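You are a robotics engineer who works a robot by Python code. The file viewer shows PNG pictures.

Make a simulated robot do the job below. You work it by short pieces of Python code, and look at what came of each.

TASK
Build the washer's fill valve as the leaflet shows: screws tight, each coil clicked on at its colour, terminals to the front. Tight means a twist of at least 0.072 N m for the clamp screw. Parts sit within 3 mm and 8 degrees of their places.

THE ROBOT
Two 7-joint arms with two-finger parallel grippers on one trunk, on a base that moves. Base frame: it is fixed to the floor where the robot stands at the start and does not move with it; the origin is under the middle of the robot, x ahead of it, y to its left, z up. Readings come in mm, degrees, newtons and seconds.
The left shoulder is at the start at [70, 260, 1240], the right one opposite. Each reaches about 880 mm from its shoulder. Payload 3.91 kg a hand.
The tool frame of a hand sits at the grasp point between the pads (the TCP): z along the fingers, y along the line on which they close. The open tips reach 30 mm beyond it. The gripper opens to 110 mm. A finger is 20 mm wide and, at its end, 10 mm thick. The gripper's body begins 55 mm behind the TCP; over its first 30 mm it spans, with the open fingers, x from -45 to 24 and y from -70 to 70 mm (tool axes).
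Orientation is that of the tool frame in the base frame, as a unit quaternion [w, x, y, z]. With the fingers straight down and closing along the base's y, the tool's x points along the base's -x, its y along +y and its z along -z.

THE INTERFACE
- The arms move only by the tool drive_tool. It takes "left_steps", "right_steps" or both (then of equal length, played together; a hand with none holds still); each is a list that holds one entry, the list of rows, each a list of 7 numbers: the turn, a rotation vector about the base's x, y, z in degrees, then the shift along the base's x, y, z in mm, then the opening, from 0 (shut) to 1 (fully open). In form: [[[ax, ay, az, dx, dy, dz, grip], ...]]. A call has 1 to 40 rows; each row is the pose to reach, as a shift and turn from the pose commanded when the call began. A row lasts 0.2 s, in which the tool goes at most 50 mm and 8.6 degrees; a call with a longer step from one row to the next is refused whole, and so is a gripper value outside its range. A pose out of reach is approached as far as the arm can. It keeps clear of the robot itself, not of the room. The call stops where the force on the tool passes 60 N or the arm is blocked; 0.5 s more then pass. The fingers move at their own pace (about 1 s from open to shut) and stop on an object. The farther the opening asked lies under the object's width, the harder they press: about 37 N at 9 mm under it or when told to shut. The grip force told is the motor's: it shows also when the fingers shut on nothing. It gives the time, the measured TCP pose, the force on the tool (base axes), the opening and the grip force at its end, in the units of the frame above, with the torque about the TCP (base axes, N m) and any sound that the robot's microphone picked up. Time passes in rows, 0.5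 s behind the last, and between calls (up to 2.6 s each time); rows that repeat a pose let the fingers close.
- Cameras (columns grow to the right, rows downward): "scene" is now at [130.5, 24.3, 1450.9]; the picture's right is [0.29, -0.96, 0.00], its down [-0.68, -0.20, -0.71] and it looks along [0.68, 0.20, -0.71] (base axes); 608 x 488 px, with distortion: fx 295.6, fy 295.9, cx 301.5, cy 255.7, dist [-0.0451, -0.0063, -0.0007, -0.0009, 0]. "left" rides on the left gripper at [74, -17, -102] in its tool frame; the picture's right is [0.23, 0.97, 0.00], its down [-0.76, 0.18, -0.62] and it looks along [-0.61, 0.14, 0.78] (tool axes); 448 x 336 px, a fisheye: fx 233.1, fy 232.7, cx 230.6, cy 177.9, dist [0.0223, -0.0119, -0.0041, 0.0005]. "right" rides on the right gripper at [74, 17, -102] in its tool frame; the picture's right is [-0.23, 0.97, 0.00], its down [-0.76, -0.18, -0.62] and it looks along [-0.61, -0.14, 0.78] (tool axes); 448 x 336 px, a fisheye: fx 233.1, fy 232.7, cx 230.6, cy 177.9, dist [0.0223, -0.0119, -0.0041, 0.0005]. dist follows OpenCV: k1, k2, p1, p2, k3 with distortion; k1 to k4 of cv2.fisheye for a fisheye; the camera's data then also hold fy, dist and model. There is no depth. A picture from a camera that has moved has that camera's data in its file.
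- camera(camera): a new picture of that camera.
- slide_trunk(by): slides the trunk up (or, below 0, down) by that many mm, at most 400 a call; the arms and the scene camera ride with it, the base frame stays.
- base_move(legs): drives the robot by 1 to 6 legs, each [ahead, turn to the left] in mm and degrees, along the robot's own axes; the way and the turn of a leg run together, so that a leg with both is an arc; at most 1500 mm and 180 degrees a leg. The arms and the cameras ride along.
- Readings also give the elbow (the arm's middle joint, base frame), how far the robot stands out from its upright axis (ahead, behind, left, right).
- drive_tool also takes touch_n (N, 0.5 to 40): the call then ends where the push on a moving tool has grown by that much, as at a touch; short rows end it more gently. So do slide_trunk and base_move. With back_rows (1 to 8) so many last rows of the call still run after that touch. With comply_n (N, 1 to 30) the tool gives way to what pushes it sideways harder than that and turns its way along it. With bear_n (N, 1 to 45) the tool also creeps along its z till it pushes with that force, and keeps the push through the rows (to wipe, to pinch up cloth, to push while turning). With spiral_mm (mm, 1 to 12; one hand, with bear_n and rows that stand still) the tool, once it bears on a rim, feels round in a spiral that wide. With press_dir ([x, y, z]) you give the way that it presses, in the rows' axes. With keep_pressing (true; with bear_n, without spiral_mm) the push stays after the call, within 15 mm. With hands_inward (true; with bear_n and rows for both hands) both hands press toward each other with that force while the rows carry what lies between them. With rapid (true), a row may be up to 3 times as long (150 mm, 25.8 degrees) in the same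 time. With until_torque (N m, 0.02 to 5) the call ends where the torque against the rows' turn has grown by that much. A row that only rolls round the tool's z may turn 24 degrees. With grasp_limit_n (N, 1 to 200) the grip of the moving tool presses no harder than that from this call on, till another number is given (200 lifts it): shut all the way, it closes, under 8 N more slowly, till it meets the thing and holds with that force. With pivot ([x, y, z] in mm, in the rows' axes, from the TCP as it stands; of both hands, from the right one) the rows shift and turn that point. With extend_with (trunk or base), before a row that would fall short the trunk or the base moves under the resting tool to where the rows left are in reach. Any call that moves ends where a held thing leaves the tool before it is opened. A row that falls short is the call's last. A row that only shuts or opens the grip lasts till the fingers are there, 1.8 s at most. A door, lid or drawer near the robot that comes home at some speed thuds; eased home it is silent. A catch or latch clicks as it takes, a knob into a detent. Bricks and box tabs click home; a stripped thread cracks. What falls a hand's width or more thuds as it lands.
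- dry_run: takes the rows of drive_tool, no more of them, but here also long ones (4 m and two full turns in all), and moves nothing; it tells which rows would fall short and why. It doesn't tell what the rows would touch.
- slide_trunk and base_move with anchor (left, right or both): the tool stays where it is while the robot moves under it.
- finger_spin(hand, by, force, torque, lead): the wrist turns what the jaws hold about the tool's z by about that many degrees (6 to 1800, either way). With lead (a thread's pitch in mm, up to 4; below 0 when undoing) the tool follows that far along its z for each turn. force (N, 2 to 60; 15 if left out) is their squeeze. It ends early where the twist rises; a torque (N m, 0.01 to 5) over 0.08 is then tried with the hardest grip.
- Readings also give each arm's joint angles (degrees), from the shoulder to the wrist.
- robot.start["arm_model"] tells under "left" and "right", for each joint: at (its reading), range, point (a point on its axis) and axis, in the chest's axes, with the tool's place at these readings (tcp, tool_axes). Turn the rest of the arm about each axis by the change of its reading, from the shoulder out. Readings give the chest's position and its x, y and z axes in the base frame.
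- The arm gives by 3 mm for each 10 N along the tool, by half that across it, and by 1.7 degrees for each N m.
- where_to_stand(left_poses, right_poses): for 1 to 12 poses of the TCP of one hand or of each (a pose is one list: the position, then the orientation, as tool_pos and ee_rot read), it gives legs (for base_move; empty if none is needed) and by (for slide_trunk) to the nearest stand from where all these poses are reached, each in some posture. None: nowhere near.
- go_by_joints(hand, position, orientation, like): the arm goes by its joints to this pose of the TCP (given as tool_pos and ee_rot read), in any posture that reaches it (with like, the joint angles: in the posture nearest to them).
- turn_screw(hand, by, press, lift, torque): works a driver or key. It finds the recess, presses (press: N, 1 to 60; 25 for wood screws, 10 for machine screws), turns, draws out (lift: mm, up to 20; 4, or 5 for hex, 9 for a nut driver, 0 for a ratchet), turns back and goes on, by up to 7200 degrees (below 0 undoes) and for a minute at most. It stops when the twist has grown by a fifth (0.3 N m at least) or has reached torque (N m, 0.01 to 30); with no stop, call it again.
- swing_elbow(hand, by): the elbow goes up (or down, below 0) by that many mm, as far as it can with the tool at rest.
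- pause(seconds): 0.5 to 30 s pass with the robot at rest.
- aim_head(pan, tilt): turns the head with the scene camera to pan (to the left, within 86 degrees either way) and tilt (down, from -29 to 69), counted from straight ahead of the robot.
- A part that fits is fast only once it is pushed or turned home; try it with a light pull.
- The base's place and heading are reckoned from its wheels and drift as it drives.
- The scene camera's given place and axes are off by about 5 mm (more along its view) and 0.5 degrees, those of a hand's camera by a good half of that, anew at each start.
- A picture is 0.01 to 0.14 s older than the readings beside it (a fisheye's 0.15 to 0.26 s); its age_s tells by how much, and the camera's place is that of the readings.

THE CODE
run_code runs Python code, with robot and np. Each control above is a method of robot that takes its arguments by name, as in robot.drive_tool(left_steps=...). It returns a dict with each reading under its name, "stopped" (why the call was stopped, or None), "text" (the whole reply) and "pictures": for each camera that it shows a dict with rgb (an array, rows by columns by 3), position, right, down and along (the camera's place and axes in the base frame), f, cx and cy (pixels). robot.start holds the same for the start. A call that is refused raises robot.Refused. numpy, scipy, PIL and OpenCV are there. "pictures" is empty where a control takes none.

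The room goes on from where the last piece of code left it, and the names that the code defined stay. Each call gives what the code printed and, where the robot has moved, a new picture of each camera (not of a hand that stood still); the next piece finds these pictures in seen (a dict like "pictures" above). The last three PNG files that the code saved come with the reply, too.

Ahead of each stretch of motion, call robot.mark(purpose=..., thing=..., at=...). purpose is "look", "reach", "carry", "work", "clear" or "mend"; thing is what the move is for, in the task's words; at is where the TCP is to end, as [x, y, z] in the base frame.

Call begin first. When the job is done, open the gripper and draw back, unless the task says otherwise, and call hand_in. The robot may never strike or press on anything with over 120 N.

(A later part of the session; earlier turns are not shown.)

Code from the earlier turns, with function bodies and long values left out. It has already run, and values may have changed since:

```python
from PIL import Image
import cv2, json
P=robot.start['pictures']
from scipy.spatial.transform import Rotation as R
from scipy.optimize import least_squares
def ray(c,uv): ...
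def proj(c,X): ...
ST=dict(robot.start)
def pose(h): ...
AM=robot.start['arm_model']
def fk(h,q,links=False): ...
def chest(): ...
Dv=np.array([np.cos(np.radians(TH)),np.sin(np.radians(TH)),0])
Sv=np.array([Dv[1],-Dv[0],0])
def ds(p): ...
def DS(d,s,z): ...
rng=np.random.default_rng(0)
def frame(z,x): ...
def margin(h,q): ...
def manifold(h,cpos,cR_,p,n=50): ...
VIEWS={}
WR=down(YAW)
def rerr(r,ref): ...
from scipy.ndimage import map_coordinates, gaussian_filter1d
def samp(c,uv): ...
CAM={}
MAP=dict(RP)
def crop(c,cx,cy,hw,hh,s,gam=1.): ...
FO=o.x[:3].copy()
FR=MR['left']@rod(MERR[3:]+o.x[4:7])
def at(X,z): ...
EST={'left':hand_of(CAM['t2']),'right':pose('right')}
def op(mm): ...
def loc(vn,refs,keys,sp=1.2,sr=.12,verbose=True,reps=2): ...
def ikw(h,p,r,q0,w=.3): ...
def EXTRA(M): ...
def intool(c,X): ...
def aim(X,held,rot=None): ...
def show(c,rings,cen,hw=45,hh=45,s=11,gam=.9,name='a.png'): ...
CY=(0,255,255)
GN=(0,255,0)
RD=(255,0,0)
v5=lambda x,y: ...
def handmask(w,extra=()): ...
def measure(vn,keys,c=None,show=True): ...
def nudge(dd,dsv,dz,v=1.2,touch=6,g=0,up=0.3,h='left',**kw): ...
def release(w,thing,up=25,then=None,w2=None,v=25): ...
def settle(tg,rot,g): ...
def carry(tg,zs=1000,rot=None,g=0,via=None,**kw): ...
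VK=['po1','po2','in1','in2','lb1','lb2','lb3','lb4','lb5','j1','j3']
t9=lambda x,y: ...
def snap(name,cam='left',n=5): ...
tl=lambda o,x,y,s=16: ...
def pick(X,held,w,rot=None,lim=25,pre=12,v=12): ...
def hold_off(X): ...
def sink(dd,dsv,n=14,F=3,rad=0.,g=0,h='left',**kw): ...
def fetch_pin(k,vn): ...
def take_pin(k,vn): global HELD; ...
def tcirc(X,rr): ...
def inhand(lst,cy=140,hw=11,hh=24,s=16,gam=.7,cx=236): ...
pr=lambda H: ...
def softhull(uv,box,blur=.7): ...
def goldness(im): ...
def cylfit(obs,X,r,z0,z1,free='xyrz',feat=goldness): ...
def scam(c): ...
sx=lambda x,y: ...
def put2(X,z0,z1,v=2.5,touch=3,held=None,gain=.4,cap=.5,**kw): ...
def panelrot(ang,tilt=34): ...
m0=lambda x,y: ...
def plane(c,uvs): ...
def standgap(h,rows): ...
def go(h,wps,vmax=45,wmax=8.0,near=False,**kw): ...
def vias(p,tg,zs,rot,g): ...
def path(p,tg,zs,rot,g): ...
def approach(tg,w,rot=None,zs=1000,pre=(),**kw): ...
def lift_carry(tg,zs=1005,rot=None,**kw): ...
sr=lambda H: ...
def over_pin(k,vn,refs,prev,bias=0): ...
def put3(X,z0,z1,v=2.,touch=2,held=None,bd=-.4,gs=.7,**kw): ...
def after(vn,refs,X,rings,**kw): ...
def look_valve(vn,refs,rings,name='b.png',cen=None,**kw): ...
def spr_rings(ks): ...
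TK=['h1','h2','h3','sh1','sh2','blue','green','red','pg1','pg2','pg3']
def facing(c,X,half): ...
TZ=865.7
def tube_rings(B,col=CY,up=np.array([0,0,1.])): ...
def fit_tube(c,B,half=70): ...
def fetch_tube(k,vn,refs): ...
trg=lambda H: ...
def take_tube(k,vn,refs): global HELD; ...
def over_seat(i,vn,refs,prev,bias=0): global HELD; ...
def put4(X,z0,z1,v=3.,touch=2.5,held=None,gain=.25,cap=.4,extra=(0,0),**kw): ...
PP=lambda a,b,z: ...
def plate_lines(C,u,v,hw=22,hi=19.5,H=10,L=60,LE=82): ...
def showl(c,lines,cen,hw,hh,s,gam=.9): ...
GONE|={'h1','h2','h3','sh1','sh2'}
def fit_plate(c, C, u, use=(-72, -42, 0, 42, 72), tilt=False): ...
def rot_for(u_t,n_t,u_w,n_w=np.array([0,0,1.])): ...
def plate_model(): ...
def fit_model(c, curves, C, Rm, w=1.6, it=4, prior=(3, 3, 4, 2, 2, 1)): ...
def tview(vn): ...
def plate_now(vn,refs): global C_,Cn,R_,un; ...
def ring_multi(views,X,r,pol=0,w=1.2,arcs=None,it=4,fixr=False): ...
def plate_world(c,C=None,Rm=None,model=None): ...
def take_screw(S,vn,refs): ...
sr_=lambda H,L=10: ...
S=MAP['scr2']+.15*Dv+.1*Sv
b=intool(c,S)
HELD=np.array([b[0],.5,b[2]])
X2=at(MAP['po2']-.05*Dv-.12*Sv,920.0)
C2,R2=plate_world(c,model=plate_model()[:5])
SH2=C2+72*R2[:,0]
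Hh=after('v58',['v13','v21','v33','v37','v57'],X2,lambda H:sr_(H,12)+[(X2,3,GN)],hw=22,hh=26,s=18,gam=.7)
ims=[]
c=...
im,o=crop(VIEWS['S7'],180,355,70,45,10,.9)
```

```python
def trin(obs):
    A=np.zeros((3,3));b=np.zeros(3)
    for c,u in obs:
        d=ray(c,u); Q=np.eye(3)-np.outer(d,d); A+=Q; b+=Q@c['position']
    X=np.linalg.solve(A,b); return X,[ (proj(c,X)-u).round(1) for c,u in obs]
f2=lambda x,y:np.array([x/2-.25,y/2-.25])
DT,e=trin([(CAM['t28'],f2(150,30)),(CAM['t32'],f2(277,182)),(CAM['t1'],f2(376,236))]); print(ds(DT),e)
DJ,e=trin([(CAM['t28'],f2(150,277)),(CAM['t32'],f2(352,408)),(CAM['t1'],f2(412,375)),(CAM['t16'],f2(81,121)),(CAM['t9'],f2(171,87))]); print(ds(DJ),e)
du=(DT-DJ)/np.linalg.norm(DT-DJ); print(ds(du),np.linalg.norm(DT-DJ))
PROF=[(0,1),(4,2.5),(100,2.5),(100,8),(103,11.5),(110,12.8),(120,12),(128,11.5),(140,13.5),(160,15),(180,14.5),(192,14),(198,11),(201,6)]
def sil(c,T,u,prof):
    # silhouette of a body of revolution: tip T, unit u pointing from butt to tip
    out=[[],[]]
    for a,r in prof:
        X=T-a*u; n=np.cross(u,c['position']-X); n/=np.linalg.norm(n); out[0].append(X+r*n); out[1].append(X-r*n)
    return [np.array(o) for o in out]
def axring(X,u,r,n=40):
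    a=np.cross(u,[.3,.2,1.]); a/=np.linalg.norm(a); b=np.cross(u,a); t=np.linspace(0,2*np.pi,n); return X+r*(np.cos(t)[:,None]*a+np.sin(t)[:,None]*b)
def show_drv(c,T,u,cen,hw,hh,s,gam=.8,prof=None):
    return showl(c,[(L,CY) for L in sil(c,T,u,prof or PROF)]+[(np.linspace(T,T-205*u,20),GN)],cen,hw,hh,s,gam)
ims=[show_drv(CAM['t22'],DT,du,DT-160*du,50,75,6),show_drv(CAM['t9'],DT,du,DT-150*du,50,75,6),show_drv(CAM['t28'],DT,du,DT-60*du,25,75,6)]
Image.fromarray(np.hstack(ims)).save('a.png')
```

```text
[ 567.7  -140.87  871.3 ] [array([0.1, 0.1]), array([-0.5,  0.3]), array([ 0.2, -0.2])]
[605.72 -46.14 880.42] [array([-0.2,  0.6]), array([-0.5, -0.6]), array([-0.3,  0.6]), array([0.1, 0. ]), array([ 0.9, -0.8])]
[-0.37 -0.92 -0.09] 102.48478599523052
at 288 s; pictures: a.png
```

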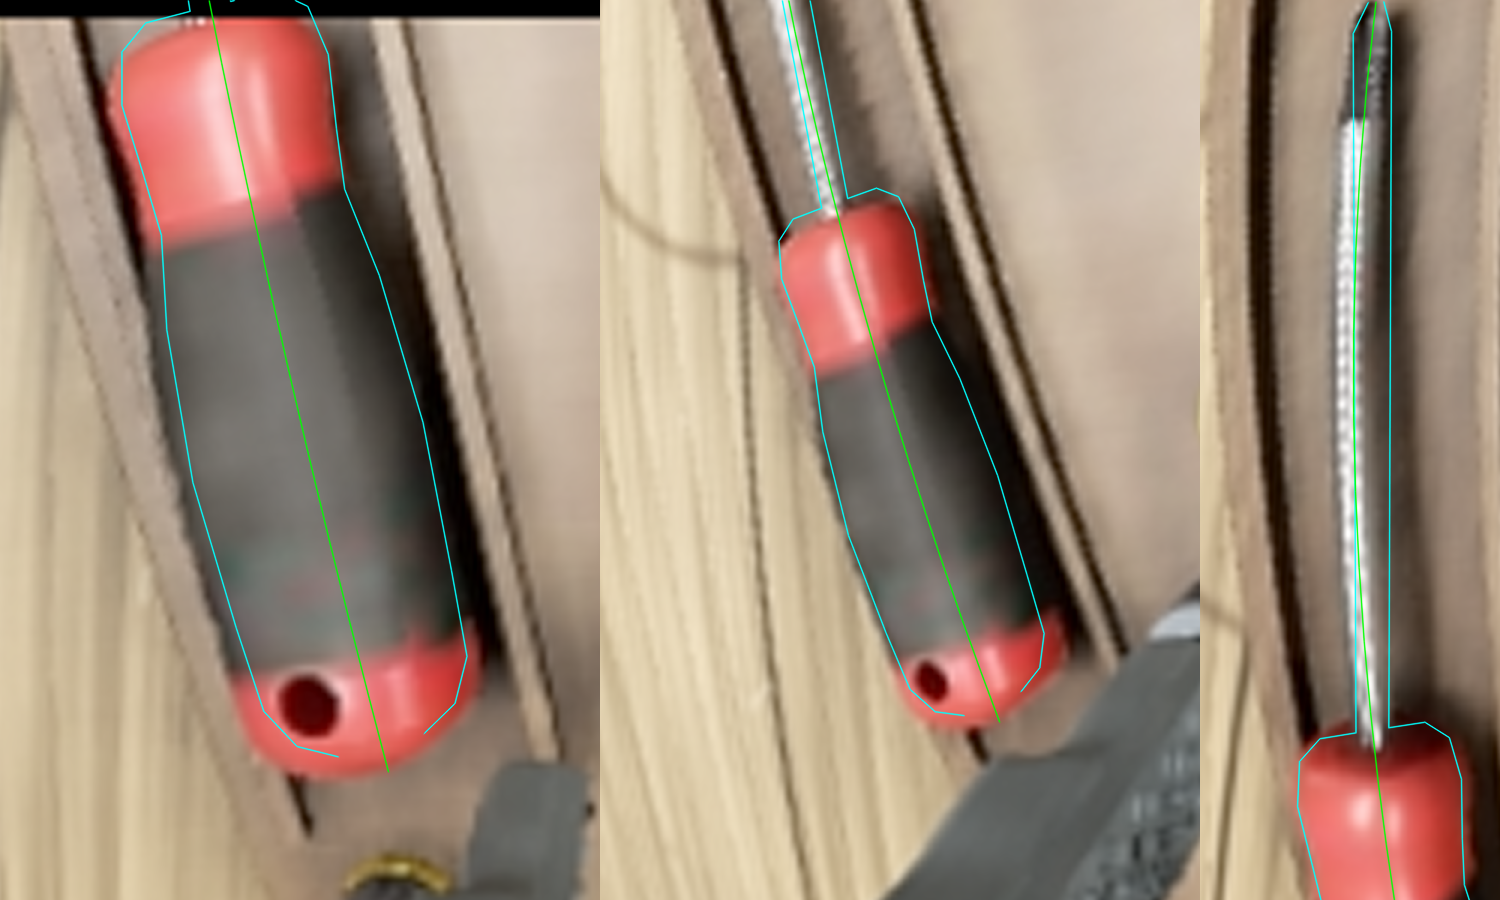

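```python
for h in('left','right'):
    print(h,ST[h+'_joint angles'],ds(pose(h)[0]),ds(np.array(ST[h+'_elbow'])),[j['range'] for j in AM[h]['joints']] if 'joints' in AM[h] else AM[h].keys())
print(ST['chest position'],ST['chest axes'],ST['trunk travel left (down, up)'],ST['head pan, tilt'],FO,FR,P['left']['position'])
```

```text
left [85.5, -6.1, -113.8, 63.5, -66.7, 6.1, 90.6] [649.63 416.92 958.  ] [ 604.9   202.06 1311.9 ] dict_keys(['at', 'range', 'point', 'axis', 'slides', 'tcp', 'tool_axes'])
right [131.3, 35.6, -105.2, 133.7, -73.4, 30.3, -171.5] [ 417.44  574.5  1265.2 ] [ 277.98  773.61 1559.8 ] dict_keys(['at', 'range', 'point', 'axis', 'slides', 'tcp', 'tool_axes'])
[209.3, -169.2, 1353.5] [[0.997, 0.0777, -0.0002], [-0.0777, 0.997, 0.0001], [0.0002, -0.0001, 1.0]] [-864.0, 76.0] [16.6, 45.0] [  72.82  -18.66 -100.12] [[ 0.22 -0.76 -0.61]
 [ 0.97  0.17  0.14]
 [-0.   -0.62  0.78]] [ 387.3  375.4 1222.9]
at 288 s; pictures: none, as the robot has not moved
```

```python
print(AM['right']['range'],AM['left']['range'])
cp,cR=chest()
for s_ in(273,417):
    print('s',s_)
    for q,m,yaw,el in manifold('right',cp,cR,DS(649,s_,1115),n=60): print(q.round(),m,yaw,el.round())
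a,b,pt=fk('right',ST['right_joint angles'],True); print([ds(cR@x+cp).round() for x in pt],ds(cR@a+cp),[ds(x).round(2) for x in (cR@b).T])
a,b,pt=fk('left',ST['left_joint angles'],True); print([ds(cR@x+cp).round() for x in pt],ds(cR@a+cp))
```

```text
[[-66.0, 170.0], [-23.0, 147.0], [-147.0, 147.0], [2.0, 144.0], [-84.0, 84.0], [-115.0, 115.0], [-172.0, 172.0]] [[-66.0, 170.0], [-23.0, 147.0], [-147.0, 147.0], [2.0, 144.0], [-84.0, 84.0], [-115.0, 115.0], [-172.0, 172.0]]
s 273
s 417
[ 116.  -10. -134.   81.  -44.   32.] 13 165 [ 457.  534. 1495.]
[  99.   -4. -101.   71.  -82.   12.] 2 146 [ 475.  576. 1406.]
[array([ 129.,  439., 1354.]), array([ 105.,  508., 1353.]), array([ 149.,  593., 1414.]), array([ 278.,  774., 1562.]), array([ 379.,  567., 1521.]), array([ 418.,  575., 1454.]), array([ 418.,  575., 1399.])] [ 418.49  574.64 1264.06] [array([-0.94, -0.33, -0.  ]), array([ 0.33, -0.94,  0.  ]), array([ 0., -0., -1.])]
[array([ 252.,   84., 1354.]), array([ 275.,   16., 1354.]), array([ 378.,   64., 1345.]), array([ 604.,  201., 1312.]), array([ 641.,  416., 1225.]), array([ 649.,  416., 1148.]), array([ 649.,  416., 1093.])] [649.26 417.28 957.88]
at 288 s; pictures: none, as the robot has not moved
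```

```python
cp,cR=chest()
for h in('right','left'):
  for s_ in(273,417):
    print(h,'s',s_,'trunk+70')
    for q,m,yaw,el in manifold(h,cp+[0,0,70],cR,DS(649,s_,1110),n=60): print('  ',q.round(),m,yaw,el.round())
for tn in(12,24):
  cR2=R.from_euler('z',tn,degrees=True).as_matrix()@cR
  for s_ in(273,417):
    print('right turn',tn,'s',s_)
    for q,m,yaw,el in manifold('right',cp+[0,0,70],cR2,DS(649,s_,1110),n=40): print('  ',q.round(),m,yaw,el.round())
print(ST['stands out'],ds(cp))
```

```text
right s 273 trunk+70
right s 417 trunk+70
   [  97.   -6. -115.   72.  -67.   15.] 17 150 [ 479.  566. 1455.]
left s 273 trunk+70
   [ 87.  20. -96.  98. -84.  -3.] 0 173 [ 654.   41. 1404.]
   [ 102.   16. -120.  102.  -61.    6.] 23 167 [ 647.   63. 1485.]
left s 417 trunk+70
   [ 88.  -3. -97.  67. -83.   1.] 1 -179 [ 614.  187. 1405.]
   [ 103.   -8. -128.   76.  -54.   21.] 15 164 [ 596.  208. 1488.]
right turn 12 s 273
   [ 101.  -10. -122.   78.  -58.   18.] 13 173 [ 534.  458. 1480.]
   [ 87.  -6. -96.  70. -84.  -0.] 0 159 [ 540.  478. 1403.]
right turn 12 s 417
   [ 111.    3. -141.   94.  -39.   18.] 6 173 [ 522.  547. 1536.]
   [  92.   14. -104.   88.  -77.    3.] 7 157 [ 527.  610. 1430.]
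right turn 24 s 273
   [ 101.    7. -119.   93.  -62.    9.] 22 -179 [ 592.  479. 1479.]
   [ 88.  11. -97.  89. -83.  -2.] 1 174 [ 596.  499. 1407.]
right turn 24 s 417
   [ 102.   28. -121.  105.  -63.    4.] 21 171 [ 572.  613. 1481.]
   [ 88.  32. -97. 103. -82.  -3.] 2 166 [ 568.  634. 1410.]
[616.0, 284.0, 323.0, 528.0] [ 124.47  238.62 1353.5 ]
at 288 s; pictures: none, as the robot has not moved
```

```python
def ikt(h,p,r,q0,dz=0,w=.3):
    return ikw(h,p-[0,0,dz],r,q0,w)
def trace(h,poses,q0,dz=0,n=4,verbose=False):
    q=np.array(q0,float); worst=1e9; err=0; out=[]
    for (pa,ra),(pb,rb) in zip(poses,poses[1:]):
        rv=(rb*ra.inv()).as_rotvec()
        for t in np.arange(1,n+1)/n:
            q,e=ikm(h,pa+(pb-pa)*t-[0,0,dz],R.from_rotvec(rv*t)*ra,q); worst=min(worst,margin(h,q)); err=max(err,e)
        out.append(q.copy())
        if verbose: print('   ',q.round(),round(margin(h,q)),round(e,1),'elbow',ds(chest()[1]@fk(h,q,True)[2][3]+chest()[0]+[0,0,dz]).round())
    return out,worst,err
def ikm(h,p,r,q0):
    cp,cR=chest(); lo,hi=np.array(AM[h]['range']).T; q0=np.array(q0,float); pp=cR.T@(p-cp); Rm=cR.T@r.as_matrix()
    def f(q):
        a,b=fk(h,q); m=np.minimum(q-lo,hi-q); return np.r_[a-pp,cv2.Rodrigues(b@Rm.T)[0].ravel()*300,(q-q0)*.004,np.maximum(25-m,0)*.008]
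    o=least_squares(f,np.clip(q0,lo+.1,hi-.1),bounds=(lo,hi),max_nfev=40); return o.x,np.linalg.norm(o.fun[:6])
hz=lambda a:np.cos(np.radians(a))*Sv+np.sin(np.radians(a))*Dv   # azimuth from +s toward +d
Z=np.array([0,0,1.])
ql=np.array(ST['left_joint angles']); qr=np.array(ST['right_joint angles'])
RDV=R.from_euler('z',21.9,degrees=True)*WR
pick_p=at(DT-163*du,906)
qs,w_,e_=trace('left',[pose('left'),(DS(640,300,1020),WR),(at(pick_p,1020),RDV),(pick_p,RDV)],ql,verbose=True); qpick=qs[-1]
for d_,s_,z_ in((540,190,1090),(500,200,1090),(560,230,1110)):
  for al in(10,35):
    C=DS(d_,s_,z_); u=hz(al); print(d_,s_,z_,'al',al)
    qs,w_,e_=trace('left',[(pick_p,RDV),(at(pick_p,1020),RDV),(C-23*u,frame(u,-Z)),(C,frame(-Z,-u)),(DS(649,273,1105),WR)],qpick,dz=70,verbose=True); print('  worst',round(w_),round(e_,1))
```

```text
[  97.   13. -116.   97.  -65.    3.  103.] 19 0.0 elbow [ 647.   86. 1384.]
    [ 100.   58. -122.  123.  -68.   -7.  103.] 16 0.0 elbow [ 586. -201. 1378.]
    [  83.   54. -122.  111.  -55.  -17.   94.] 25 0.0 elbow [ 597. -180. 1306.]
540 190 1090 al 10
    [  80.   58. -108.  115.  -68.  -16.   96.] 16 0.0 elbow [ 583. -201. 1376.]
    [ 31.  65. -97. 119.  31.  20.  40.] 25 0.0 elbow [ 472. -266. 1262.]
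    [  94.   25. -113.  131.  -72.  -11.  132.] 12 0.0 elbow [ 655.    2. 1434.]
    [  94.   18. -109.  100.  -72.    1.  100.] 12 0.0 elbow [ 653.   49. 1442.]
  worst 6 0.0
540 190 1090 al 35
    [  80.   58. -108.  115.  -68.  -16.   96.] 16 0.0 elbow [ 583. -201. 1376.]
    [ 15.  57. -94. 127.  55.   2.  23.] 17 0.0 elbow [ 428. -249. 1198.]
    [ 101.   22. -124.  131.  -60.  -11.  157.] 13 0.0 elbow [ 652.   22. 1474.]
    [ 100.   16. -118.  101.  -63.    5.  103.] 21 0.0 elbow [ 649.   61. 1474.]
  worst 0 4.3
500 200 1090 al 10
    [  80.   58. -108.  115.  -68.  -16.   96.] 16 0.0 elbow [ 583. -201. 1376.]
    [ 26.  64. -97. 123.  32.  17.  33.] 21 0.0 elbow [ 459. -267. 1249.]
    [  98.   17. -120.  136.  -65.  -14.  143.] 8 0.0 elbow [ 652.   53. 1457.]
    [  97.   17. -114.  100.  -68.    3.  101.] 16 0.0 elbow [ 651.   55. 1459.]
  worst 0 0.0
500 200 1090 al 35
    [  80.   58. -108.  115.  -68.  -16.   96.] 16 0.0 elbow [ 583. -201. 1376.]
    [ 10.  54. -95. 130.  57.   3.  15.] 14 0.0 elbow [ 407. -242. 1178.]
    [  56.   30. -120.  144.   84. -115.    1.] 0 71.4 elbow [ 590.  -52. 1222.]
    [  23.   -6.  -14.  101.   -0. -115.  -55.] 0 78.9 elbow [ 422.  117. 1088.]
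  worst 0 108.2
560 230 1110 al 10
    [  80.   58. -108.  115.  -68.  -16.   96.] 16 0.0 elbow [ 583. -201. 1376.]
    [ 35.  62. -94. 120.  27.  13.  42.] 24 0.0 elbow [ 490. -247. 1253.]
    [  98.   20. -114.  124.  -68.   -5.  130.] 16 0.0 elbow [ 652.   34. 1465.]
    [  98.   17. -115.  100.  -67.    4.  101.] 17 0.0 elbow [ 651.   56. 1462.]
  worst 8 0.0
560 230 1110 al 35
    [  80.   58. -108.  115.  -68.  -16.   96.] 16 0.0 elbow [ 583. -201. 1376.]
    [ 16.  53. -87. 129.  49.  -6.  22.] 15 0.0 elbow [ 435. -227. 1179.]
    [ 106.   17. -125.  124.  -57.   -3.  156.] 16 0.0 elbow [ 644.   54. 1506.]
    [ 105.   13. -127.  102.  -55.    8.  105.] 20 0.0 elbow [ 642.   75. 1501.]
  worst 1 0.0
at 288 s; pictures: none, as the robot has not moved
```

```python
def iks(h,p,r,dz,n=14):
    lo,hi=np.array(AM[h]['range']).T; out=[]
    for k in range(n):
        q,e=ikm(h,p-[0,0,dz],r,rng.uniform(lo+10,hi-10))
        if e<.5 and not any(np.abs(q-o).max()<25 for o in out): out.append(q)
    return sorted(out,key=lambda q:-margin(h,q))
def elb(h,q,dz): return ds(chest()[1]@fk(h,q,True)[2][3]+chest()[0]+[0,0,dz]).round()
for C in (DS(560,200,1060),DS(540,260,1070)):
  for be in(90,115,140):
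    u=hz(be); tipdir=np.cross(Z,u); print(ds(C),'right points',ds(u),'tip',ds(tipdir))
    for nm_,x0,x1 in(('cam to tip',tipdir,-Z),('cam to butt',-tipdir,Z)):
        for q in iks('right',C-15*u,frame(u,x0),70)[:2]:
            qs,w_,e_=trace('right',[(C-15*u,frame(u,x0)),(C-15*u,frame(u,x1))],q,dz=70); print('  ',nm_,q.round(),elb('right',q,70),'->',qs[0].round(),round(w_),round(e_,1))
```

```text
[ 560.  200. 1060.] right points [1. 0. 0.] tip [ 0. -1.  0.]
   cam to tip [  8. -13. -88.  80.  69.  -9.  90.] [ 193.  417. 1065.] -> [  19.  -14. -104.   76.   84.  -21.    7.] 0 0.0
   cam to tip [-10. -17. -62.  86.  41.   6.  74.] [ 108.  364. 1072.] -> [ 13. -13. -95.  79.  76. -14.   3.] 8 0.0
   cam to butt [ 12. -13. -93.  79.  74. -12. -88.] [ 210.  423. 1069.] -> [  19.  -14. -105.   76.   84.  -22. -172.] 0 1.8
   cam to butt [ -11.  -18.  -60.   86.   39.    7. -108.] [ 103.  359. 1074.] -> [  19.  -14. -105.   76.   84.  -22. -172.] 0 1.8
[ 560.  200. 1060.] right points [ 0.91 -0.42  0.  ] tip [-0.42 -0.91  0.  ]
   cam to tip [ -4.  -4. -56.  97.  12.  -7.  83.] [ 116.  457. 1047.] -> [ 19.   3. -90.  95.  44. -15.  12.] 23 0.0
   cam to tip [-19. -22. -25.  97. -22.  -9.  64.] [  72.  334. 1088.] -> [  2.  -0. -65.  97.  21.  -8.  -1.] 7 0.0
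   cam to butt [ 22.   3. -95.  94.  49. -16. -75.] [ 240.  545. 1071.] -> [  43.   -4. -128.   90.   76.  -32. -150.] 8 0.0
   cam to butt [ -0.  -2. -61.  97.  17.  -8. -93.] [ 131.  476. 1046.] -> [  38.   -1. -120.   91.   70.  -28. -153.] 14 0.0
[ 560.  200. 1060.] right points [ 0.64 -0.77  0.  ] tip [-0.77 -0.64  0.  ]
   cam to tip [ 18.  10. -67.  96.  -3.  -3. 111.] [ 217.  585. 1069.] -> [  42.   11. -106.   95.   32.   -7.   41.] 34 0.0
   cam to tip [ -6. -22.  -7.  91. -61. -19.  78.] [ 149.  371. 1072.] -> [  1.  -5. -33.  94. -36.  -8.   2.] 5 0.0
   cam to butt [ 25.  12. -78.  96.   7.  -3. -64.] [ 244.  606. 1084.] -> [  56.    4. -132.   92.   54.  -15. -127.] 15 0.0
[ 540.  260. 1070.] right points [1. 0. 0.] tip [ 0. -1.  0.]
   cam to tip [-11.  -8. -62.  99.  41.   0.  73.] [  82.  414. 1056.] -> [ 14.  -3. -96.  94.  78. -15.  -2.] 6 0.0
   cam to tip [-24. -18. -41. 101.  14.   5.  61.] [  36.  337. 1092.] -> [  4.  -3. -81.  96.  63.  -7.  -8.] 9 0.0
   cam to butt [  -9.   -7.  -64.   99.   44.   -1. -106.] [  90.  422. 1054.] -> [  21.   -4. -105.   88.   84.  -19. -172.] 0 21.4
   cam to butt [ 14.  -3. -96.  94.  78. -15. -92.] [ 205.  487. 1058.] -> [  21.   -4. -105.   88.   84.  -19. -172.] 0 21.4
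[ 540.  260. 1070.] right points [ 0.91 -0.42  0.  ] tip [-0.42 -0.91  0.  ]
   cam to tip [  27.   12. -102.  105.   55.  -19.  106.] [ 247.  610. 1087.] -> [  35.   10. -114.  103.   66.  -23.   20.] 18 0.0
   cam to tip [  47.    3. -133.  101.   84.  -31.  116.] [ 353.  589. 1147.] -> [  46.    3. -132.  101.   83.  -30.   26.] 1 0.0
   cam to butt [ 17.  13. -86. 106.  41. -15. -80.] [ 191.  594. 1064.] -> [  43.    6. -127.  102.   78.  -28. -156.] 6 0.0
   cam to butt [ -2.   7. -57. 107.  14. -11. -91.] [ 102.  524. 1044.] -> [  39.    8. -120.  103.   71.  -25. -158.] 13 0.0
[ 540.  260. 1070.] right points [ 0.64 -0.77  0.  ] tip [-0.77 -0.64  0.  ]
   cam to tip [ 19.  20. -67. 104.  -3.  -3. 115.] [ 196.  644. 1081.] -> [ 36.  22. -95. 104.  22.  -4.  36.] 40 0.0
   cam to tip [  2.   6. -34. 103. -35.  -6. 101.] [ 135.  539. 1046.] -> [ 19.  20. -67. 104.  -3.  -3.  25.] 33 0.0
   cam to butt [ 38.  22. -98. 104.  24.  -4. -53.] [ 276.  685. 1135.] -> [  61.    9. -140.  100.   62.  -14. -128.] 7 0.0
   cam to butt [ 16.  18. -62. 104.  -7.  -3. -67.] [ 185.  633. 1074.] -> [  52.   17. -122.  102.   45.   -9. -135.] 25 0.0
at 288 s; pictures: none, as the robot has not moved
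```

```python
def shaft_obs(c,T,u,a0=20,a1=94,w=5,mask=None):
    A=np.linspace(a0,a1,30); X=T-A[:,None]*u; uv=proj(c,X); t=np.gradient(uv,axis=0); n=np.c_[-t[:,1],t[:,0]]; n/=np.linalg.norm(n,axis=1)[:,None]
    rr=np.linspace(-w,w,41); v=samp(c,uv[:,None,:]+n[:,None,:]*rr[None,:,None]); b=v[...,2]-.8*(v[...,0]-v[...,2]); b=gaussian_filter1d(b,3,axis=1)
    b=np.clip(b-(b.max(1,keepdims=True)+np.median(b,1,keepdims=True))/2,0,None); m=(b*rr).sum(1)/(b.sum(1)+1e-9); ok=(uv[:,1]>3)&(uv[:,0]>3)&(b.max(1)>12)
    if mask is not None: ok&=~mask[np.clip(uv[:,1].round().astype(int),0,335),np.clip(uv[:,0].round().astype(int),0,447)]
    return A[ok],(uv+n*m[:,None])[ok],n[ok]
vs=['t28','t29','t32','t33','t30','t31','t10','t11','t1','t9','t16','t5','t26','t2']
T,u=DT.copy(),du.copy()
for it in range(3):
    ob=[(vn,)+shaft_obs(CAM[vn],T,u,mask=handmask(VIEWS[vn].get('open',110))) for vn in vs]; ob=[o for o in ob if len(o[1])>8]
    e1=np.cross(u,Z); e1/=np.linalg.norm(e1); e2=np.cross(e1,u)
    def f(v):
        return np.concatenate([((proj(CAM[vn],T+v[0]*e1+v[1]*e2-A[:,None]*(u+v[2]/100*e1+v[3]/100*e2))-uv)*n).sum(1)-v[4+i] for i,(vn,A,uv,n) in enumerate(ob)]+[v[4:]*1.5])
    o=least_squares(f,np.zeros(4+len(ob)),loss='soft_l1',f_scale=.2); v=o.x; T=T+v[0]*e1+v[1]*e2; u=u+v[2]/100*e1+v[3]/100*e2; u/=np.linalg.norm(u)
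print([(o_[0],len(o_[1])) for o_ in ob],v[4:]); print(ds(T),ds(u),'pitch',np.degrees(np.arcsin(u[2])),'yaw',np.degrees(np.arctan2(ds(u)[0],ds(u)[1]))+180,np.sqrt((o.fun**2).mean()),np.sqrt(np.diag(np.linalg.inv(o.jac.T@o.jac)))[:4]*.25)
DT2,du2=T,u
PROF=[(0,.8),(5,2.3),(15,2.5),(40,2.7),(70,2.7),(102,2.7),(102,9),(104,12),(110,14),(120,13.3),(128,13),(140,14.8),(160,16),(180,16),(192,15.7),(199,13),(204,7)]
ims=[show_drv(CAM['t22'],T,u,T-160*u,50,75,6),show_drv(CAM['t16'],T,u,T-150*u,50,75,6),show_drv(CAM['t29'],T,u,T-70*u,30,75,6)]
Image.fromarray(np.hstack(ims)).save('a.png')
```

```text
[('t28', 30), ('t29', 30), ('t32', 27), ('t33', 27), ('t10', 30), ('t11', 16), ('t1', 30), ('t9', 16), ('t16', 17), ('t26', 12), ('t2', 15)] [-0.05  0.34  0.03  0.05 -0.08  0.05 -0.07 -0.71 -0.57  0.22  0.1 ]
[ 567.54 -141.02  873.51] [-0.37 -0.93 -0.06] pitch -3.3829444270063886 yaw 21.62852400556031 0.30839920479697236 [0.22 0.35 0.29 0.42]
at 288 s; pictures: a.png
```

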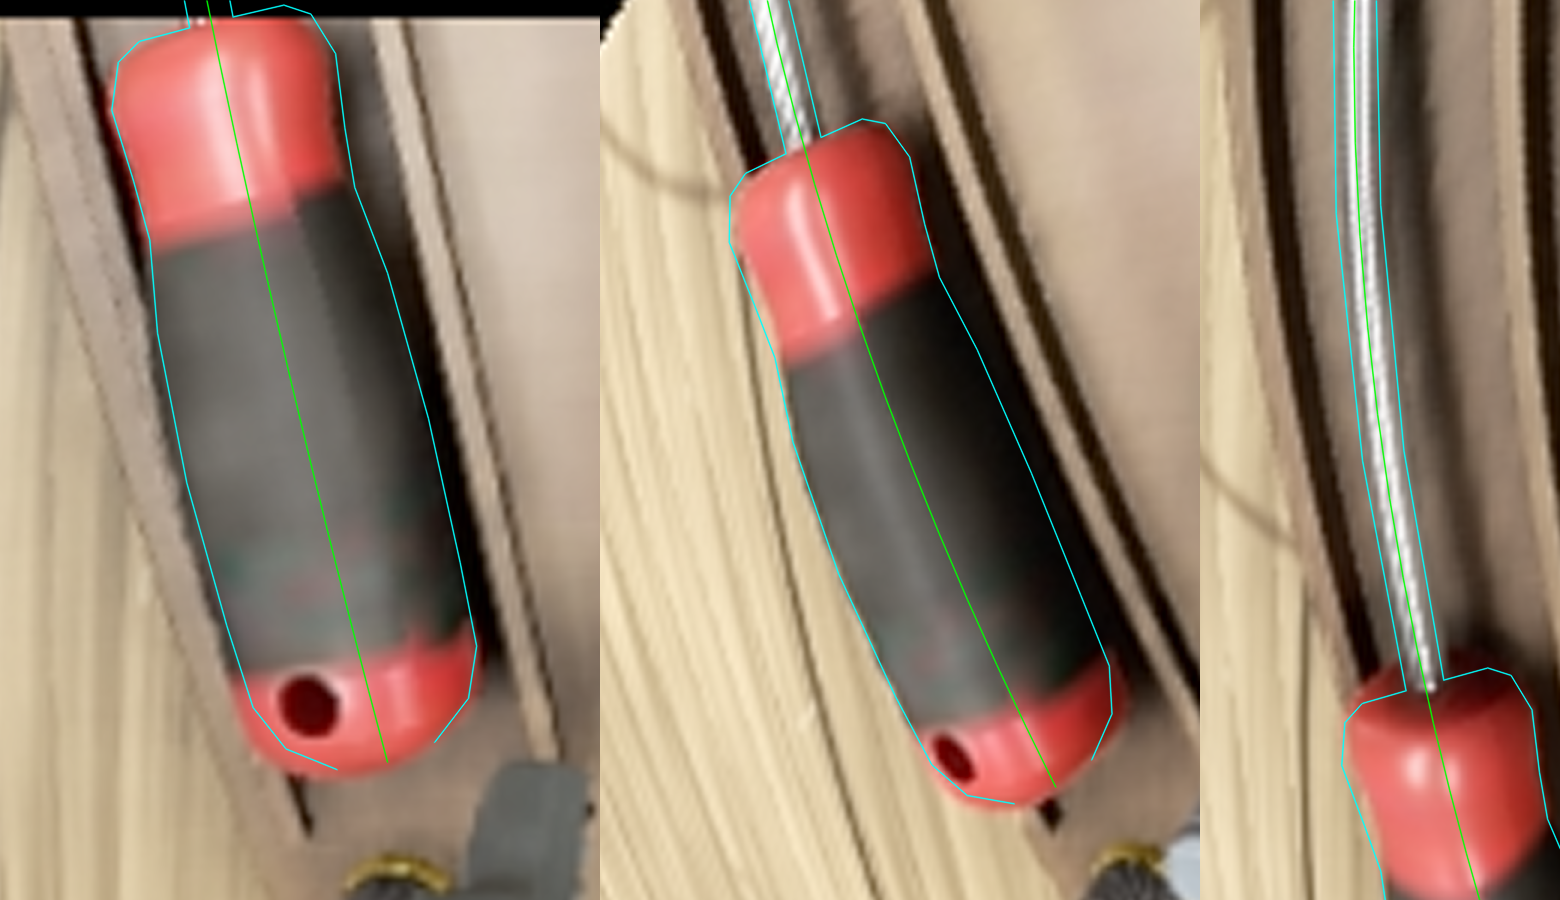

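```python
dh=du2*[1,1,0]; dh/=np.linalg.norm(dh); dl=np.cross(Z,dh)
def rail_lines(a0=-12,a1=217,b=(18,21),h=5):
    out=[]; O=at(DT2,TZ)
    for sg in(-1,1):
        for bb,zz,col in((b[0],0,GN),(b[0],h,CY),(b[1],h,CY),(b[1],0,RD)): out.append((np.linspace(O-a0*dh,O-a1*dh,30)+sg*bb*dl+zz*Z,col))
    return out
O=at(DT2,TZ)
ims=[showl(CAM[vn],rail_lines(),O-a*dh,50,35,7,.8) for vn,a in(('t33',0),('t31',0),('t29',10),('t22',195))]
Image.fromarray(np.vstack([np.hstack(ims[:2]),np.hstack(ims[2:])])).save('a.png')
```

```text
at 288 s; pictures: a.png
```

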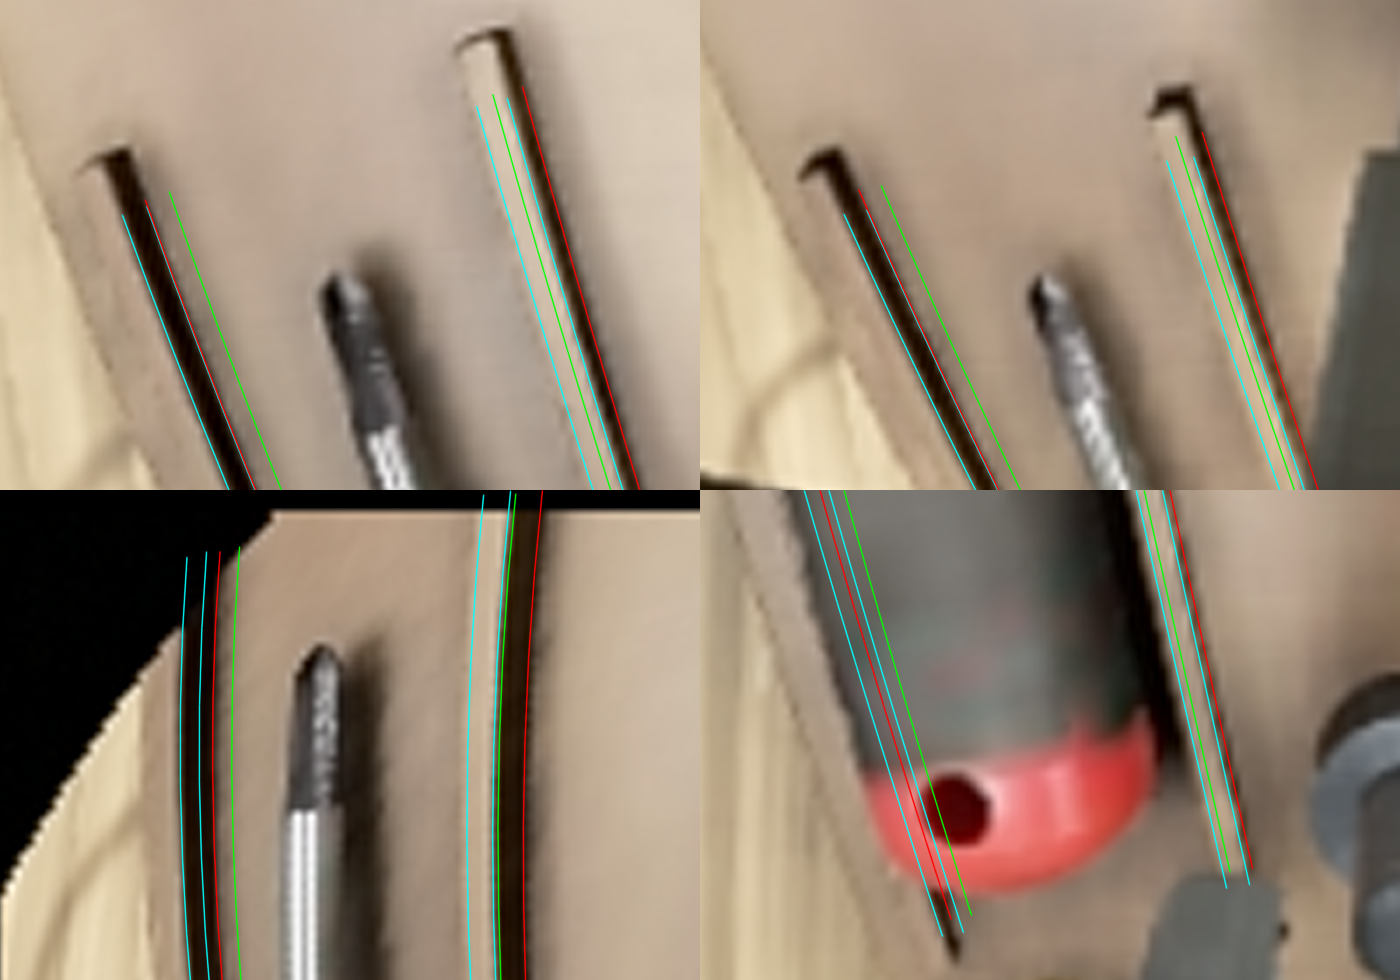

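```python
PROF=[(0,.8),(5,2.3),(15,2.5),(40,2.6),(70,2.6),(103,2.6),(103,10),(105,12.5),(111,14),(120,13.3),(128,13),(140,14.8),(160,16.2),(180,16.4),(193,16.2),(201,13),(206,7)]
DT,du=DT2,du2; DT0,du0=DT.copy(),du.copy()
RDV=frame(-Z,dh); GP=DT-165*du; HG=np.array([0,.6,23.4]); print(ds(GP),rerr(RDV,WR))
for C,be in((DS(510,170,1035),118),(DS(500,200,1035),122),(DS(530,170,1035),125)):
    u=hz(be); td=np.cross(Z,u); Rl=frame(-Z,td); print(ds(C),be)
    qs,w_,e_=trace('left',[(pick_p,RDV),(at(pick_p,1020),RDV),(C-52*td+23*Z,Rl),(C-45*td+140*Z,Rl),(C+140*Z,Rl),(C+57*Z,Rl),(DS(649,273,1110),WR),(DS(649,417,1110),WR)],qpick,dz=65,verbose=True); print('  worst',round(w_),round(e_,1))
    qs,w_,e_=trace('right',[(pose('right')[0]+65*Z,pose('right')[1]),(C-110*u,frame(u,td)),(C-15*u,frame(u,td)),(C-15*u,frame(u,-Z)),(C-130*u,frame(u,-Z))],qr,dz=65,n=8,verbose=True); print('  worst',round(w_),round(e_,1))
```

```text
[628.25  12.1  883.25] [ 0.    0.   21.63]
[ 510.  170. 1035.] 118
    [  87.   57. -117.  116.  -64.  -14.   97.] 20 0.0 elbow [ 590. -196. 1392.]
    [  84.   23. -104.  125.  -80.  -14.  149.] 4 0.0 elbow [ 652.   20. 1371.]
    [ 104.   24. -104.  136.  -75.    3.  158.] 8 0.0 elbow [ 646.   13. 1500.]
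    [ 120.   20. -128.  144.  -52.   -2.  160.] 0 0.0 elbow [ 616.   19. 1586.]
    [ 105.   19. -130.  138.  -55.  -15.  156.] 6 0.0 elbow [ 647.   36. 1494.]
    [ 105.   14. -124.  102.  -58.    8.  105.] 23 0.0 elbow [ 643.   69. 1496.]
    [ 101.   -6. -122.   75.  -60.   19.  102.] 17 0.0 elbow [ 602.  201. 1473.]
  worst 0 0.0
    [  64.  -23. -139.  112.  -64. -115.  -88.] 0 62.3 elbow [ 440.  447. 1250.]
    [  62.  -23. -131.  101.  -84. -115.  -75.] 0 50.0 elbow [ 434.  442. 1240.]
    [  62.  -23. -131.  101.  -84. -115. -165.] 0 50.0 elbow [ 434.  442. 1240.]
    [  64.  -23. -141.  111.  -68. -115. -172.] 0 73.8 elbow [ 439.  447. 1247.]
  worst 0 73.8
[ 500.  200. 1035.] 122
    [  87.   57. -117.  116.  -64.  -14.   97.] 20 0.0 elbow [ 590. -196. 1392.]
    [  87.   17. -108.  123.  -75.  -13.  155.] 9 0.0 elbow [ 652.   57. 1388.]
    [ 104.   19. -104.  133.  -74.    4.  164.] 8 0.0 elbow [ 644.   46. 1503.]
    [ 117.   17. -120.  142.  -57.   -0.  169.] 2 0.0 elbow [ 622.   46. 1570.]
    [ 102.   15. -125.  137.  -59.  -13.  165.] 7 0.0 elbow [ 646.   65. 1482.]
    [ 104.   15. -122.  102.  -59.    7.  104.] 25 0.0 elbow [ 645.   66. 1490.]
    [ 100.   -6. -120.   74.  -62.   17.  101.] 17 0.0 elbow [ 604.  199. 1467.]
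  worst 2 0.0
    [  69.  -23. -144.  116.  -62. -115.  -84.] 0 71.2 elbow [ 451.  453. 1271.]
    [  65.  -23. -136.  104.  -84. -115.  -69.] 0 46.0 elbow [ 443.  447. 1256.]
    [  65.  -23. -136.  104.  -84. -115. -159.] 0 46.0 elbow [ 443.  447. 1256.]
    [  69.  -23. -146.  117.  -63. -115. -172.] 0 81.8 elbow [ 451.  453. 1271.]
  worst 0 81.8
[ 530.  170. 1035.] 125
    [  87.   57. -117.  116.  -64.  -14.   97.] 20 0.0 elbow [ 590. -196. 1392.]
    [  86.   25. -107.  121.  -76.  -13.  150.] 8 0.0 elbow [ 653.    8. 1385.]
    [ 103.   26. -103.  132.  -77.    4.  159.] 7 0.0 elbow [ 647.   -4. 1492.]
    [ 114.   26. -119.  141.  -62.    1.  163.] 3 0.0 elbow [ 631.  -12. 1550.]
    [ 101.   25. -122.  135.  -63.  -12.  159.] 9 0.0 elbow [ 652.    2. 1467.]
    [  99.   17. -115.  101.  -67.    5.  102.] 17 0.0 elbow [ 650.   55. 1467.]
    [  98.   -5. -116.   73.  -66.   15.   99.] 18 0.0 elbow [ 608.  196. 1456.]
  worst 3 0.0
    [  67.  -23. -141.  112.  -75. -115.  -75.] 0 57.8 elbow [ 448.  450. 1265.]
    [  66.  -23. -134.  104.  -84. -115.  -71.] 0 68.9 elbow [ 445.  447. 1261.]
    [  66.  -23. -134.  104.  -84. -115. -161.] 0 69.0 elbow [ 445.  447. 1261.]
    [  68.  -23. -142.  114.  -71. -115. -169.] 0 64.2 elbow [ 450.  451. 1268.]
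  worst 0 69.0
at 288 s; pictures: none, as the robot has not moved
```

```python
res=[]
for d_ in(570,605):
  for s_ in(140,175,210):
    for be in(112,122):
        C=DS(d_,s_,1025); u=hz(be); td=np.cross(Z,u); Rl=frame(-Z,td)
        ql_,wl,el=trace('left',[(at(pick_p,1020),RDV),(C-52*td+23*Z,Rl),(C+140*Z,Rl),(C+57*Z,Rl)],[95,57,-125,116,-55,-10,100],dz=65,n=2)
        ml=min(margin('left',q) for q in ql_)
        q0,e=ikm('right',C-110*u-65*Z,frame(u,td),[15,5,-85,100,35,-12,100])
        qr_,wr,er=trace('right',[(C-110*u,frame(u,td)),(C-15*u,frame(u,td)),(C-15*u,frame(u,-Z))],q0,dz=65,n=2)
        print(d_,s_,be,'left',round(ml),round(el),[q.round()[[3,4,6]] for q in ql_],'right',round(min(wr,margin('right',q0))),round(er),qr_[0].round())
```

```text
570 140 112 left 8 0 [array([118., -72., 128.]), array([136., -74., 138.]), array([130., -67., 133.])] right 14 0 [ 10.  -8. -82.  79.  41.  -5.  98.]
570 140 122 left 8 0 [array([117., -69., 137.]), array([136., -73., 148.]), array([130., -70., 142.])] right 19 0 [ 17.  -3. -85.  82.  32.  -6. 105.]
570 175 112 left 12 0 [array([114., -71., 130.]), array([132., -72., 140.]), array([127., -68., 135.])] right 19 0 [ 12.  -3. -83.  84.  41.  -7.  99.]
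570 175 122 left 12 0 [array([113., -68., 139.]), array([132., -70., 150.]), array([127., -69., 145.])] right 24 0 [ 18.   2. -85.  87.  32.  -7. 107.]
570 210 112 left 10 0 [array([109., -70., 131.]), array([128., -74., 142.]), array([123., -69., 137.])] right 25 0 [ 12.   2. -80.  89.  38.  -7. 100.]
570 210 122 left 10 0 [array([109., -69., 139.]), array([128., -74., 152.]), array([123., -71., 147.])] right 29 0 [ 19.   7. -84.  91.  31.  -7. 109.]
605 140 112 left 12 0 [array([111., -68., 121.]), array([128., -72., 129.]), array([123., -69., 125.])] right 12 0 [ 16. -10. -84.  73.  41.  -6. 104.]
605 140 122 left 12 0 [array([110., -67., 130.]), array([128., -72., 139.]), array([123., -68., 135.])] right 17 0 [ 20.  -5. -84.  77.  31.  -6. 110.]
605 175 112 left 10 0 [array([107., -69., 123.]), array([125., -74., 132.]), array([120., -71., 127.])] right 18 0 [ 15.  -5. -80.  79.  38.  -6. 103.]
605 175 122 left 12 0 [array([106., -67., 131.]), array([125., -72., 142.]), array([120., -71., 137.])] right 22 0 [ 21.  -0. -83.  82.  30.  -6. 111.]
605 210 112 left 11 0 [array([103., -69., 124.]), array([121., -73., 133.]), array([116., -71., 129.])] right 22 0 [ 15.  -1. -78.  84.  35.  -7. 103.]
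605 210 122 left 13 0 [array([102., -67., 133.]), array([121., -71., 144.]), array([116., -69., 139.])] right 27 0 [ 22.   5. -82.  85.  28.  -6. 112.]
at 288 s; pictures: none, as the robot has not moved
```

```python
release(18,'screw',up=26,v=16)
E0=EST['left']; snap('v59'); c=loc('v59',['v13','v21','v33','v37','v57'],[k for k in VK if k[:2]!='po']); EST['left']=E0
Hd=at(MAP['po2'],928.0); show(c,[(Hd,4,CY),(Hd-[0,0,3.2],4,RD)],Hd,hw=22,hh=24,s=18,gam=.8,name='b.png')
robot.mark(purpose='reach',thing='screwdriver',at=list(aim(GP,HG,RDV)))
p=EST['left'][0]
approach(aim(GP+[0,0,36],HG,RDV),50,rot=RDV,zs=1010,pre=[(at(p,1010)-12*Sv,WR,op(22))])
snap('t34'); c=loc('t34',['t22','t23','t32','t16'],[k for k in TK if k not in GONE])
Image.fromarray(showl(c,[(L,CY) for L in sil(c,DT,du,PROF)]+rail_lines(b=(19.5,22.5))[1::4],DT-135*du,60,110,5)).save('a.png')
```

```text
left t=290.1 read [647.72 417.07 983.9 ] est [649.05 416.96 984.73] rot [-0.3 -0.1 -0.1] F [-1.  -0.4  0.2] T [0.01, 0.0, -0.03] open 17.9 gf 0.0 stop: 
v59 dpos [-1.02 -0.51 -2.02] drot [-0.15  0.09  0.1 ] sd [0.18 0.13 0.13] patches [30, 40, 46, 45, 47] res {'in2': [-0.1, -0.2], 'lb3': [-0.2, 0.0], 'lb4': [0.1, 0.1], 'lb5': [-0.1, -0.1], 'j3': [0.2, -0.3]}
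   hand [648.56 416.78 983.99] [-0.47  0.02 -0.  ] est was [649.05 416.96 984.73] read [647.72 417.07 983.9 ]
left t=293.6 read [627.35  12.49 942.9 ] est [627.69  12.32 942.65] rot [ 0.1  0.2 21.3] F [-0.   0.3 -0.4] T [0.0, 0.02, -0.02] open 49.8 gf 0.0 stop: 
t34 dpos [-0.32  0.73 -0.39] drot [ 0.04 -0.03  0.  ] sd [0.26 0.29 0.15] patches [51, 45, 25] res {'pg3': [0.0, 0.3]}
   hand [627.15  12.34 943.46] [ 0.05  0.02 21.59] est was [627.69  12.32 942.65] read [627.35  12.49 942.9 ]
at 294 s; pictures: scene, left, b.png, a.png
```

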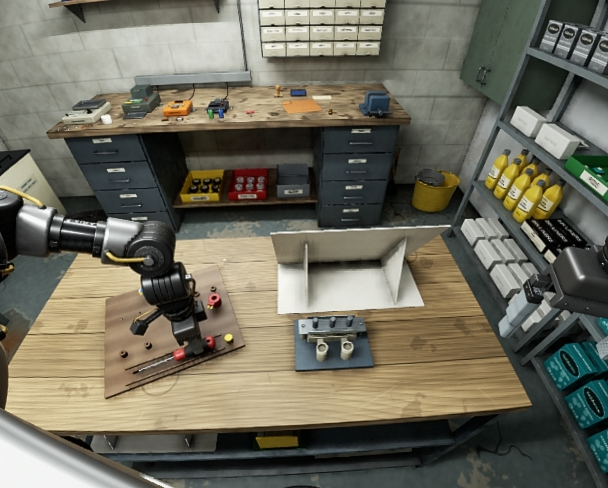

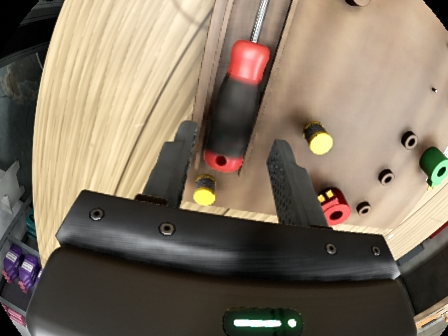

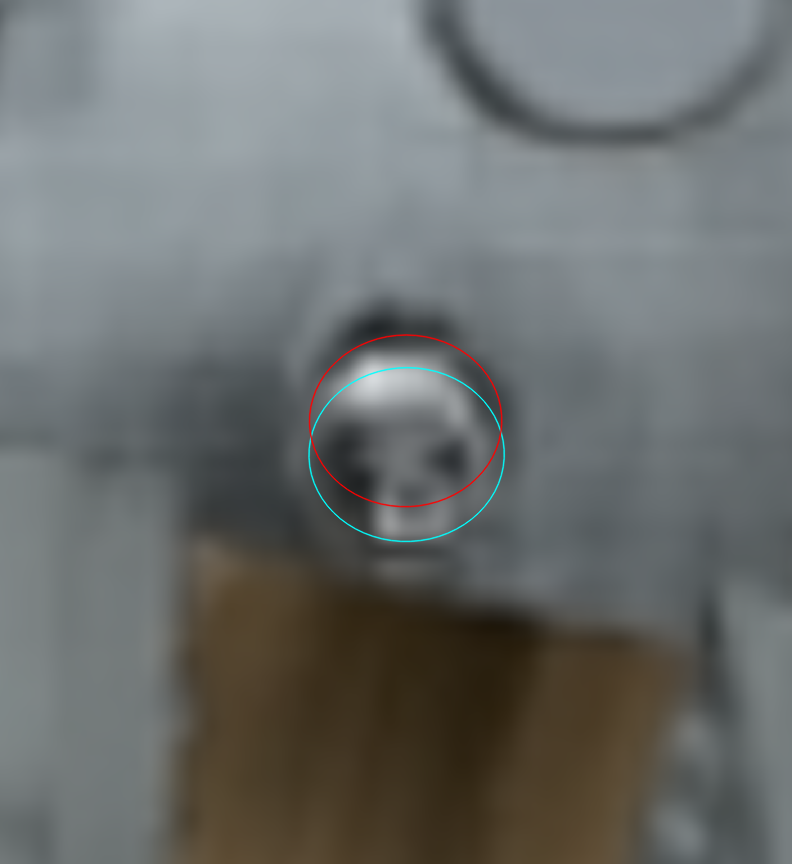

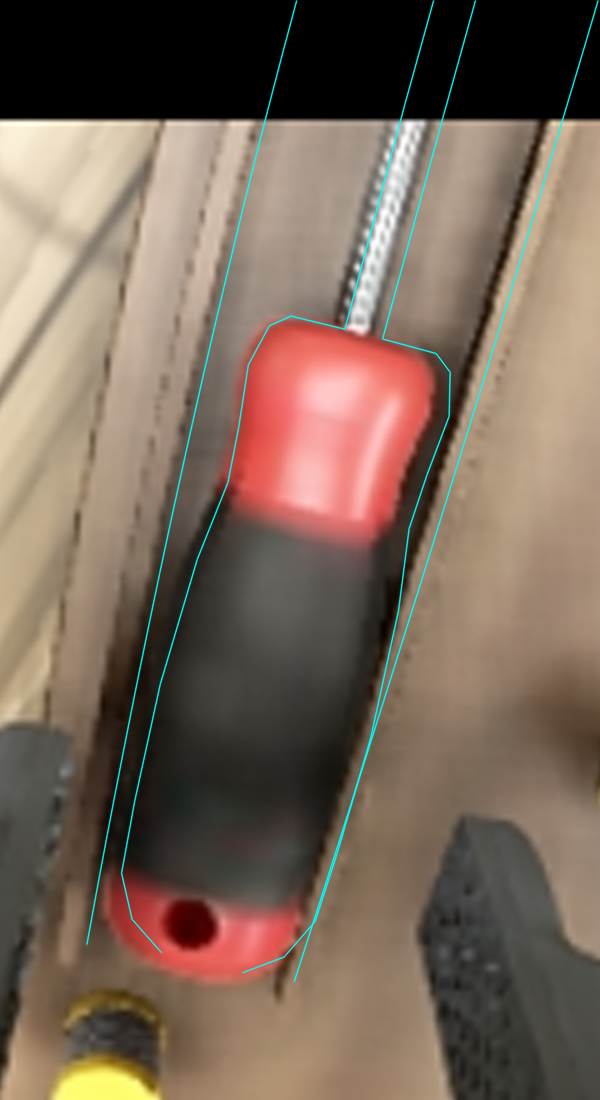

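```python
def red_edges(c,T,u,A):
    out=[]
    for a in A:
        X=T-a*u; n=np.cross(u,c['position']-X); n/=np.linalg.norm(n); rr=np.arange(-22,22,.1); v=samp(c,proj(c,X+rr[:,None]*n)); f=(v[:,0]-v[:,1])/(v[:,0]+30)
        i=np.where(f>.33)[0]
        if len(i)>100: out.append((a,proj(c,X+(rr[i[0]]+rr[i[-1]])/2*n),(rr[i[-1]]-rr[i[0]])/2,(rr[i[0]]+rr[i[-1]])/2))
    return out
T,u=DT0.copy(),du0.copy()
for it in range(3):
    ob=[(vn,)+shaft_obs(CAM[vn],T,u,mask=handmask(VIEWS[vn].get('open',110))) for vn in vs+['t34']]; ob=[o for o in ob if len(o[1])>8]
    ob2=[(vn,red_edges(CAM[vn],T,u,[109,112,115,118,121,196,198])) for vn in('t34','t22','t16','t9','t23')]
    e1=np.cross(u,Z); e1/=np.linalg.norm(e1); e2=np.cross(e1,u)
    def f(v):
        T2=T+v[0]*e1+v[1]*e2; u2=u+v[2]/100*e1+v[3]/100*e2
        r1=[((proj(CAM[vn],T2-A[:,None]*u2)-uv)*n).sum(1)-v[4+i] for i,(vn,A,uv,n) in enumerate(ob)]+[v[4:]*1.5]
        for vn,L in ob2:
            c=CAM[vn]
            for a,uv,r,m in L:
                n=np.cross(u2,ray(c,uv)); r1.append([2.5*(T2-a*u2-c['position'])@n/np.linalg.norm(n)])
        return np.concatenate(r1)
    o=least_squares(f,np.zeros(4+len(ob)),loss='soft_l1',f_scale=.3); v=o.x; T=T+v[0]*e1+v[1]*e2; u=u+v[2]/100*e1+v[3]/100*e2; u/=np.linalg.norm(u)
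print(ds(T),'pitch',np.degrees(np.arcsin(u[2])),'yaw',np.degrees(np.arctan2(ds(u)[0],ds(u)[1]))+180,'grip pt',ds(T-165*u))
for vn,L in ob2: print(vn,[(a,round(r,1),round(m,1)) for a,uv,r,m in L])
c=CAM['t34']; Image.fromarray(np.hstack([showl(CAM[vn],[(L,CY) for L in sil(CAM[vn],T,u,PROF)],T-150*u,50,90,5) for vn in('t34','t22','t16')])).save('a.png')
```

```text
[ 567.04 -140.76  872.32] pitch -2.7229979855684476 yaw 21.301410864679383 grip pt [626.91  12.8  880.16]
t34 [(109, np.float64(13.4), np.float64(0.2)), (112, np.float64(13.7), np.float64(0.2)), (115, np.float64(13.3), np.float64(0.0)), (118, np.float64(13.0), np.float64(0.1)), (121, np.float64(12.7), np.float64(0.1)), (196, np.float64(16.4), np.float64(0.3)), (198, np.float64(16.7), np.float64(0.1))]
t22 [(109, np.float64(14.7), np.float64(-0.7)), (112, np.float64(14.8), np.float64(-0.6)), (115, np.float64(14.6), np.float64(-0.5)), (118, np.float64(14.3), np.float64(-0.6)), (121, np.float64(14.1), np.float64(-0.6)), (196, np.float64(17.5), np.float64(-0.1)), (198, np.float64(17.1), np.float64(-0.4))]
t16 [(109, np.float64(13.8), np.float64(0.4)), (112, np.float64(14.2), np.float64(0.4)), (115, np.float64(13.8), np.float64(0.5)), (118, np.float64(13.3), np.float64(0.5)), (121, np.float64(13.1), np.float64(0.5)), (196, np.float64(17.0), np.float64(0.0)), (198, np.float64(16.7), np.float64(0.2))]
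t9 [(109, np.float64(14.1), np.float64(0.3)), (112, np.float64(14.5), np.float64(0.2)), (115, np.float64(14.2), np.float64(0.4)), (118, np.float64(13.9), np.float64(0.4)), (121, np.float64(13.8), np.float64(0.4)), (196, np.float64(17.8), np.float64(0.2)), (198, np.float64(17.3), np.float64(0.2))]
t23 [(109, np.float64(14.4), np.float64(-0.3)), (112, np.float64(14.5), np.float64(-0.2)), (115, np.float64(14.3), np.float64(-0.2)), (118, np.float64(13.9), np.float64(-0.3)), (121, np.float64(13.8), np.float64(-0.3)), (196, np.float64(17.6), np.float64(-0.1)), (198, np.float64(17.0), np.float64(-0.5))]
at 294 s; pictures: a.png
```

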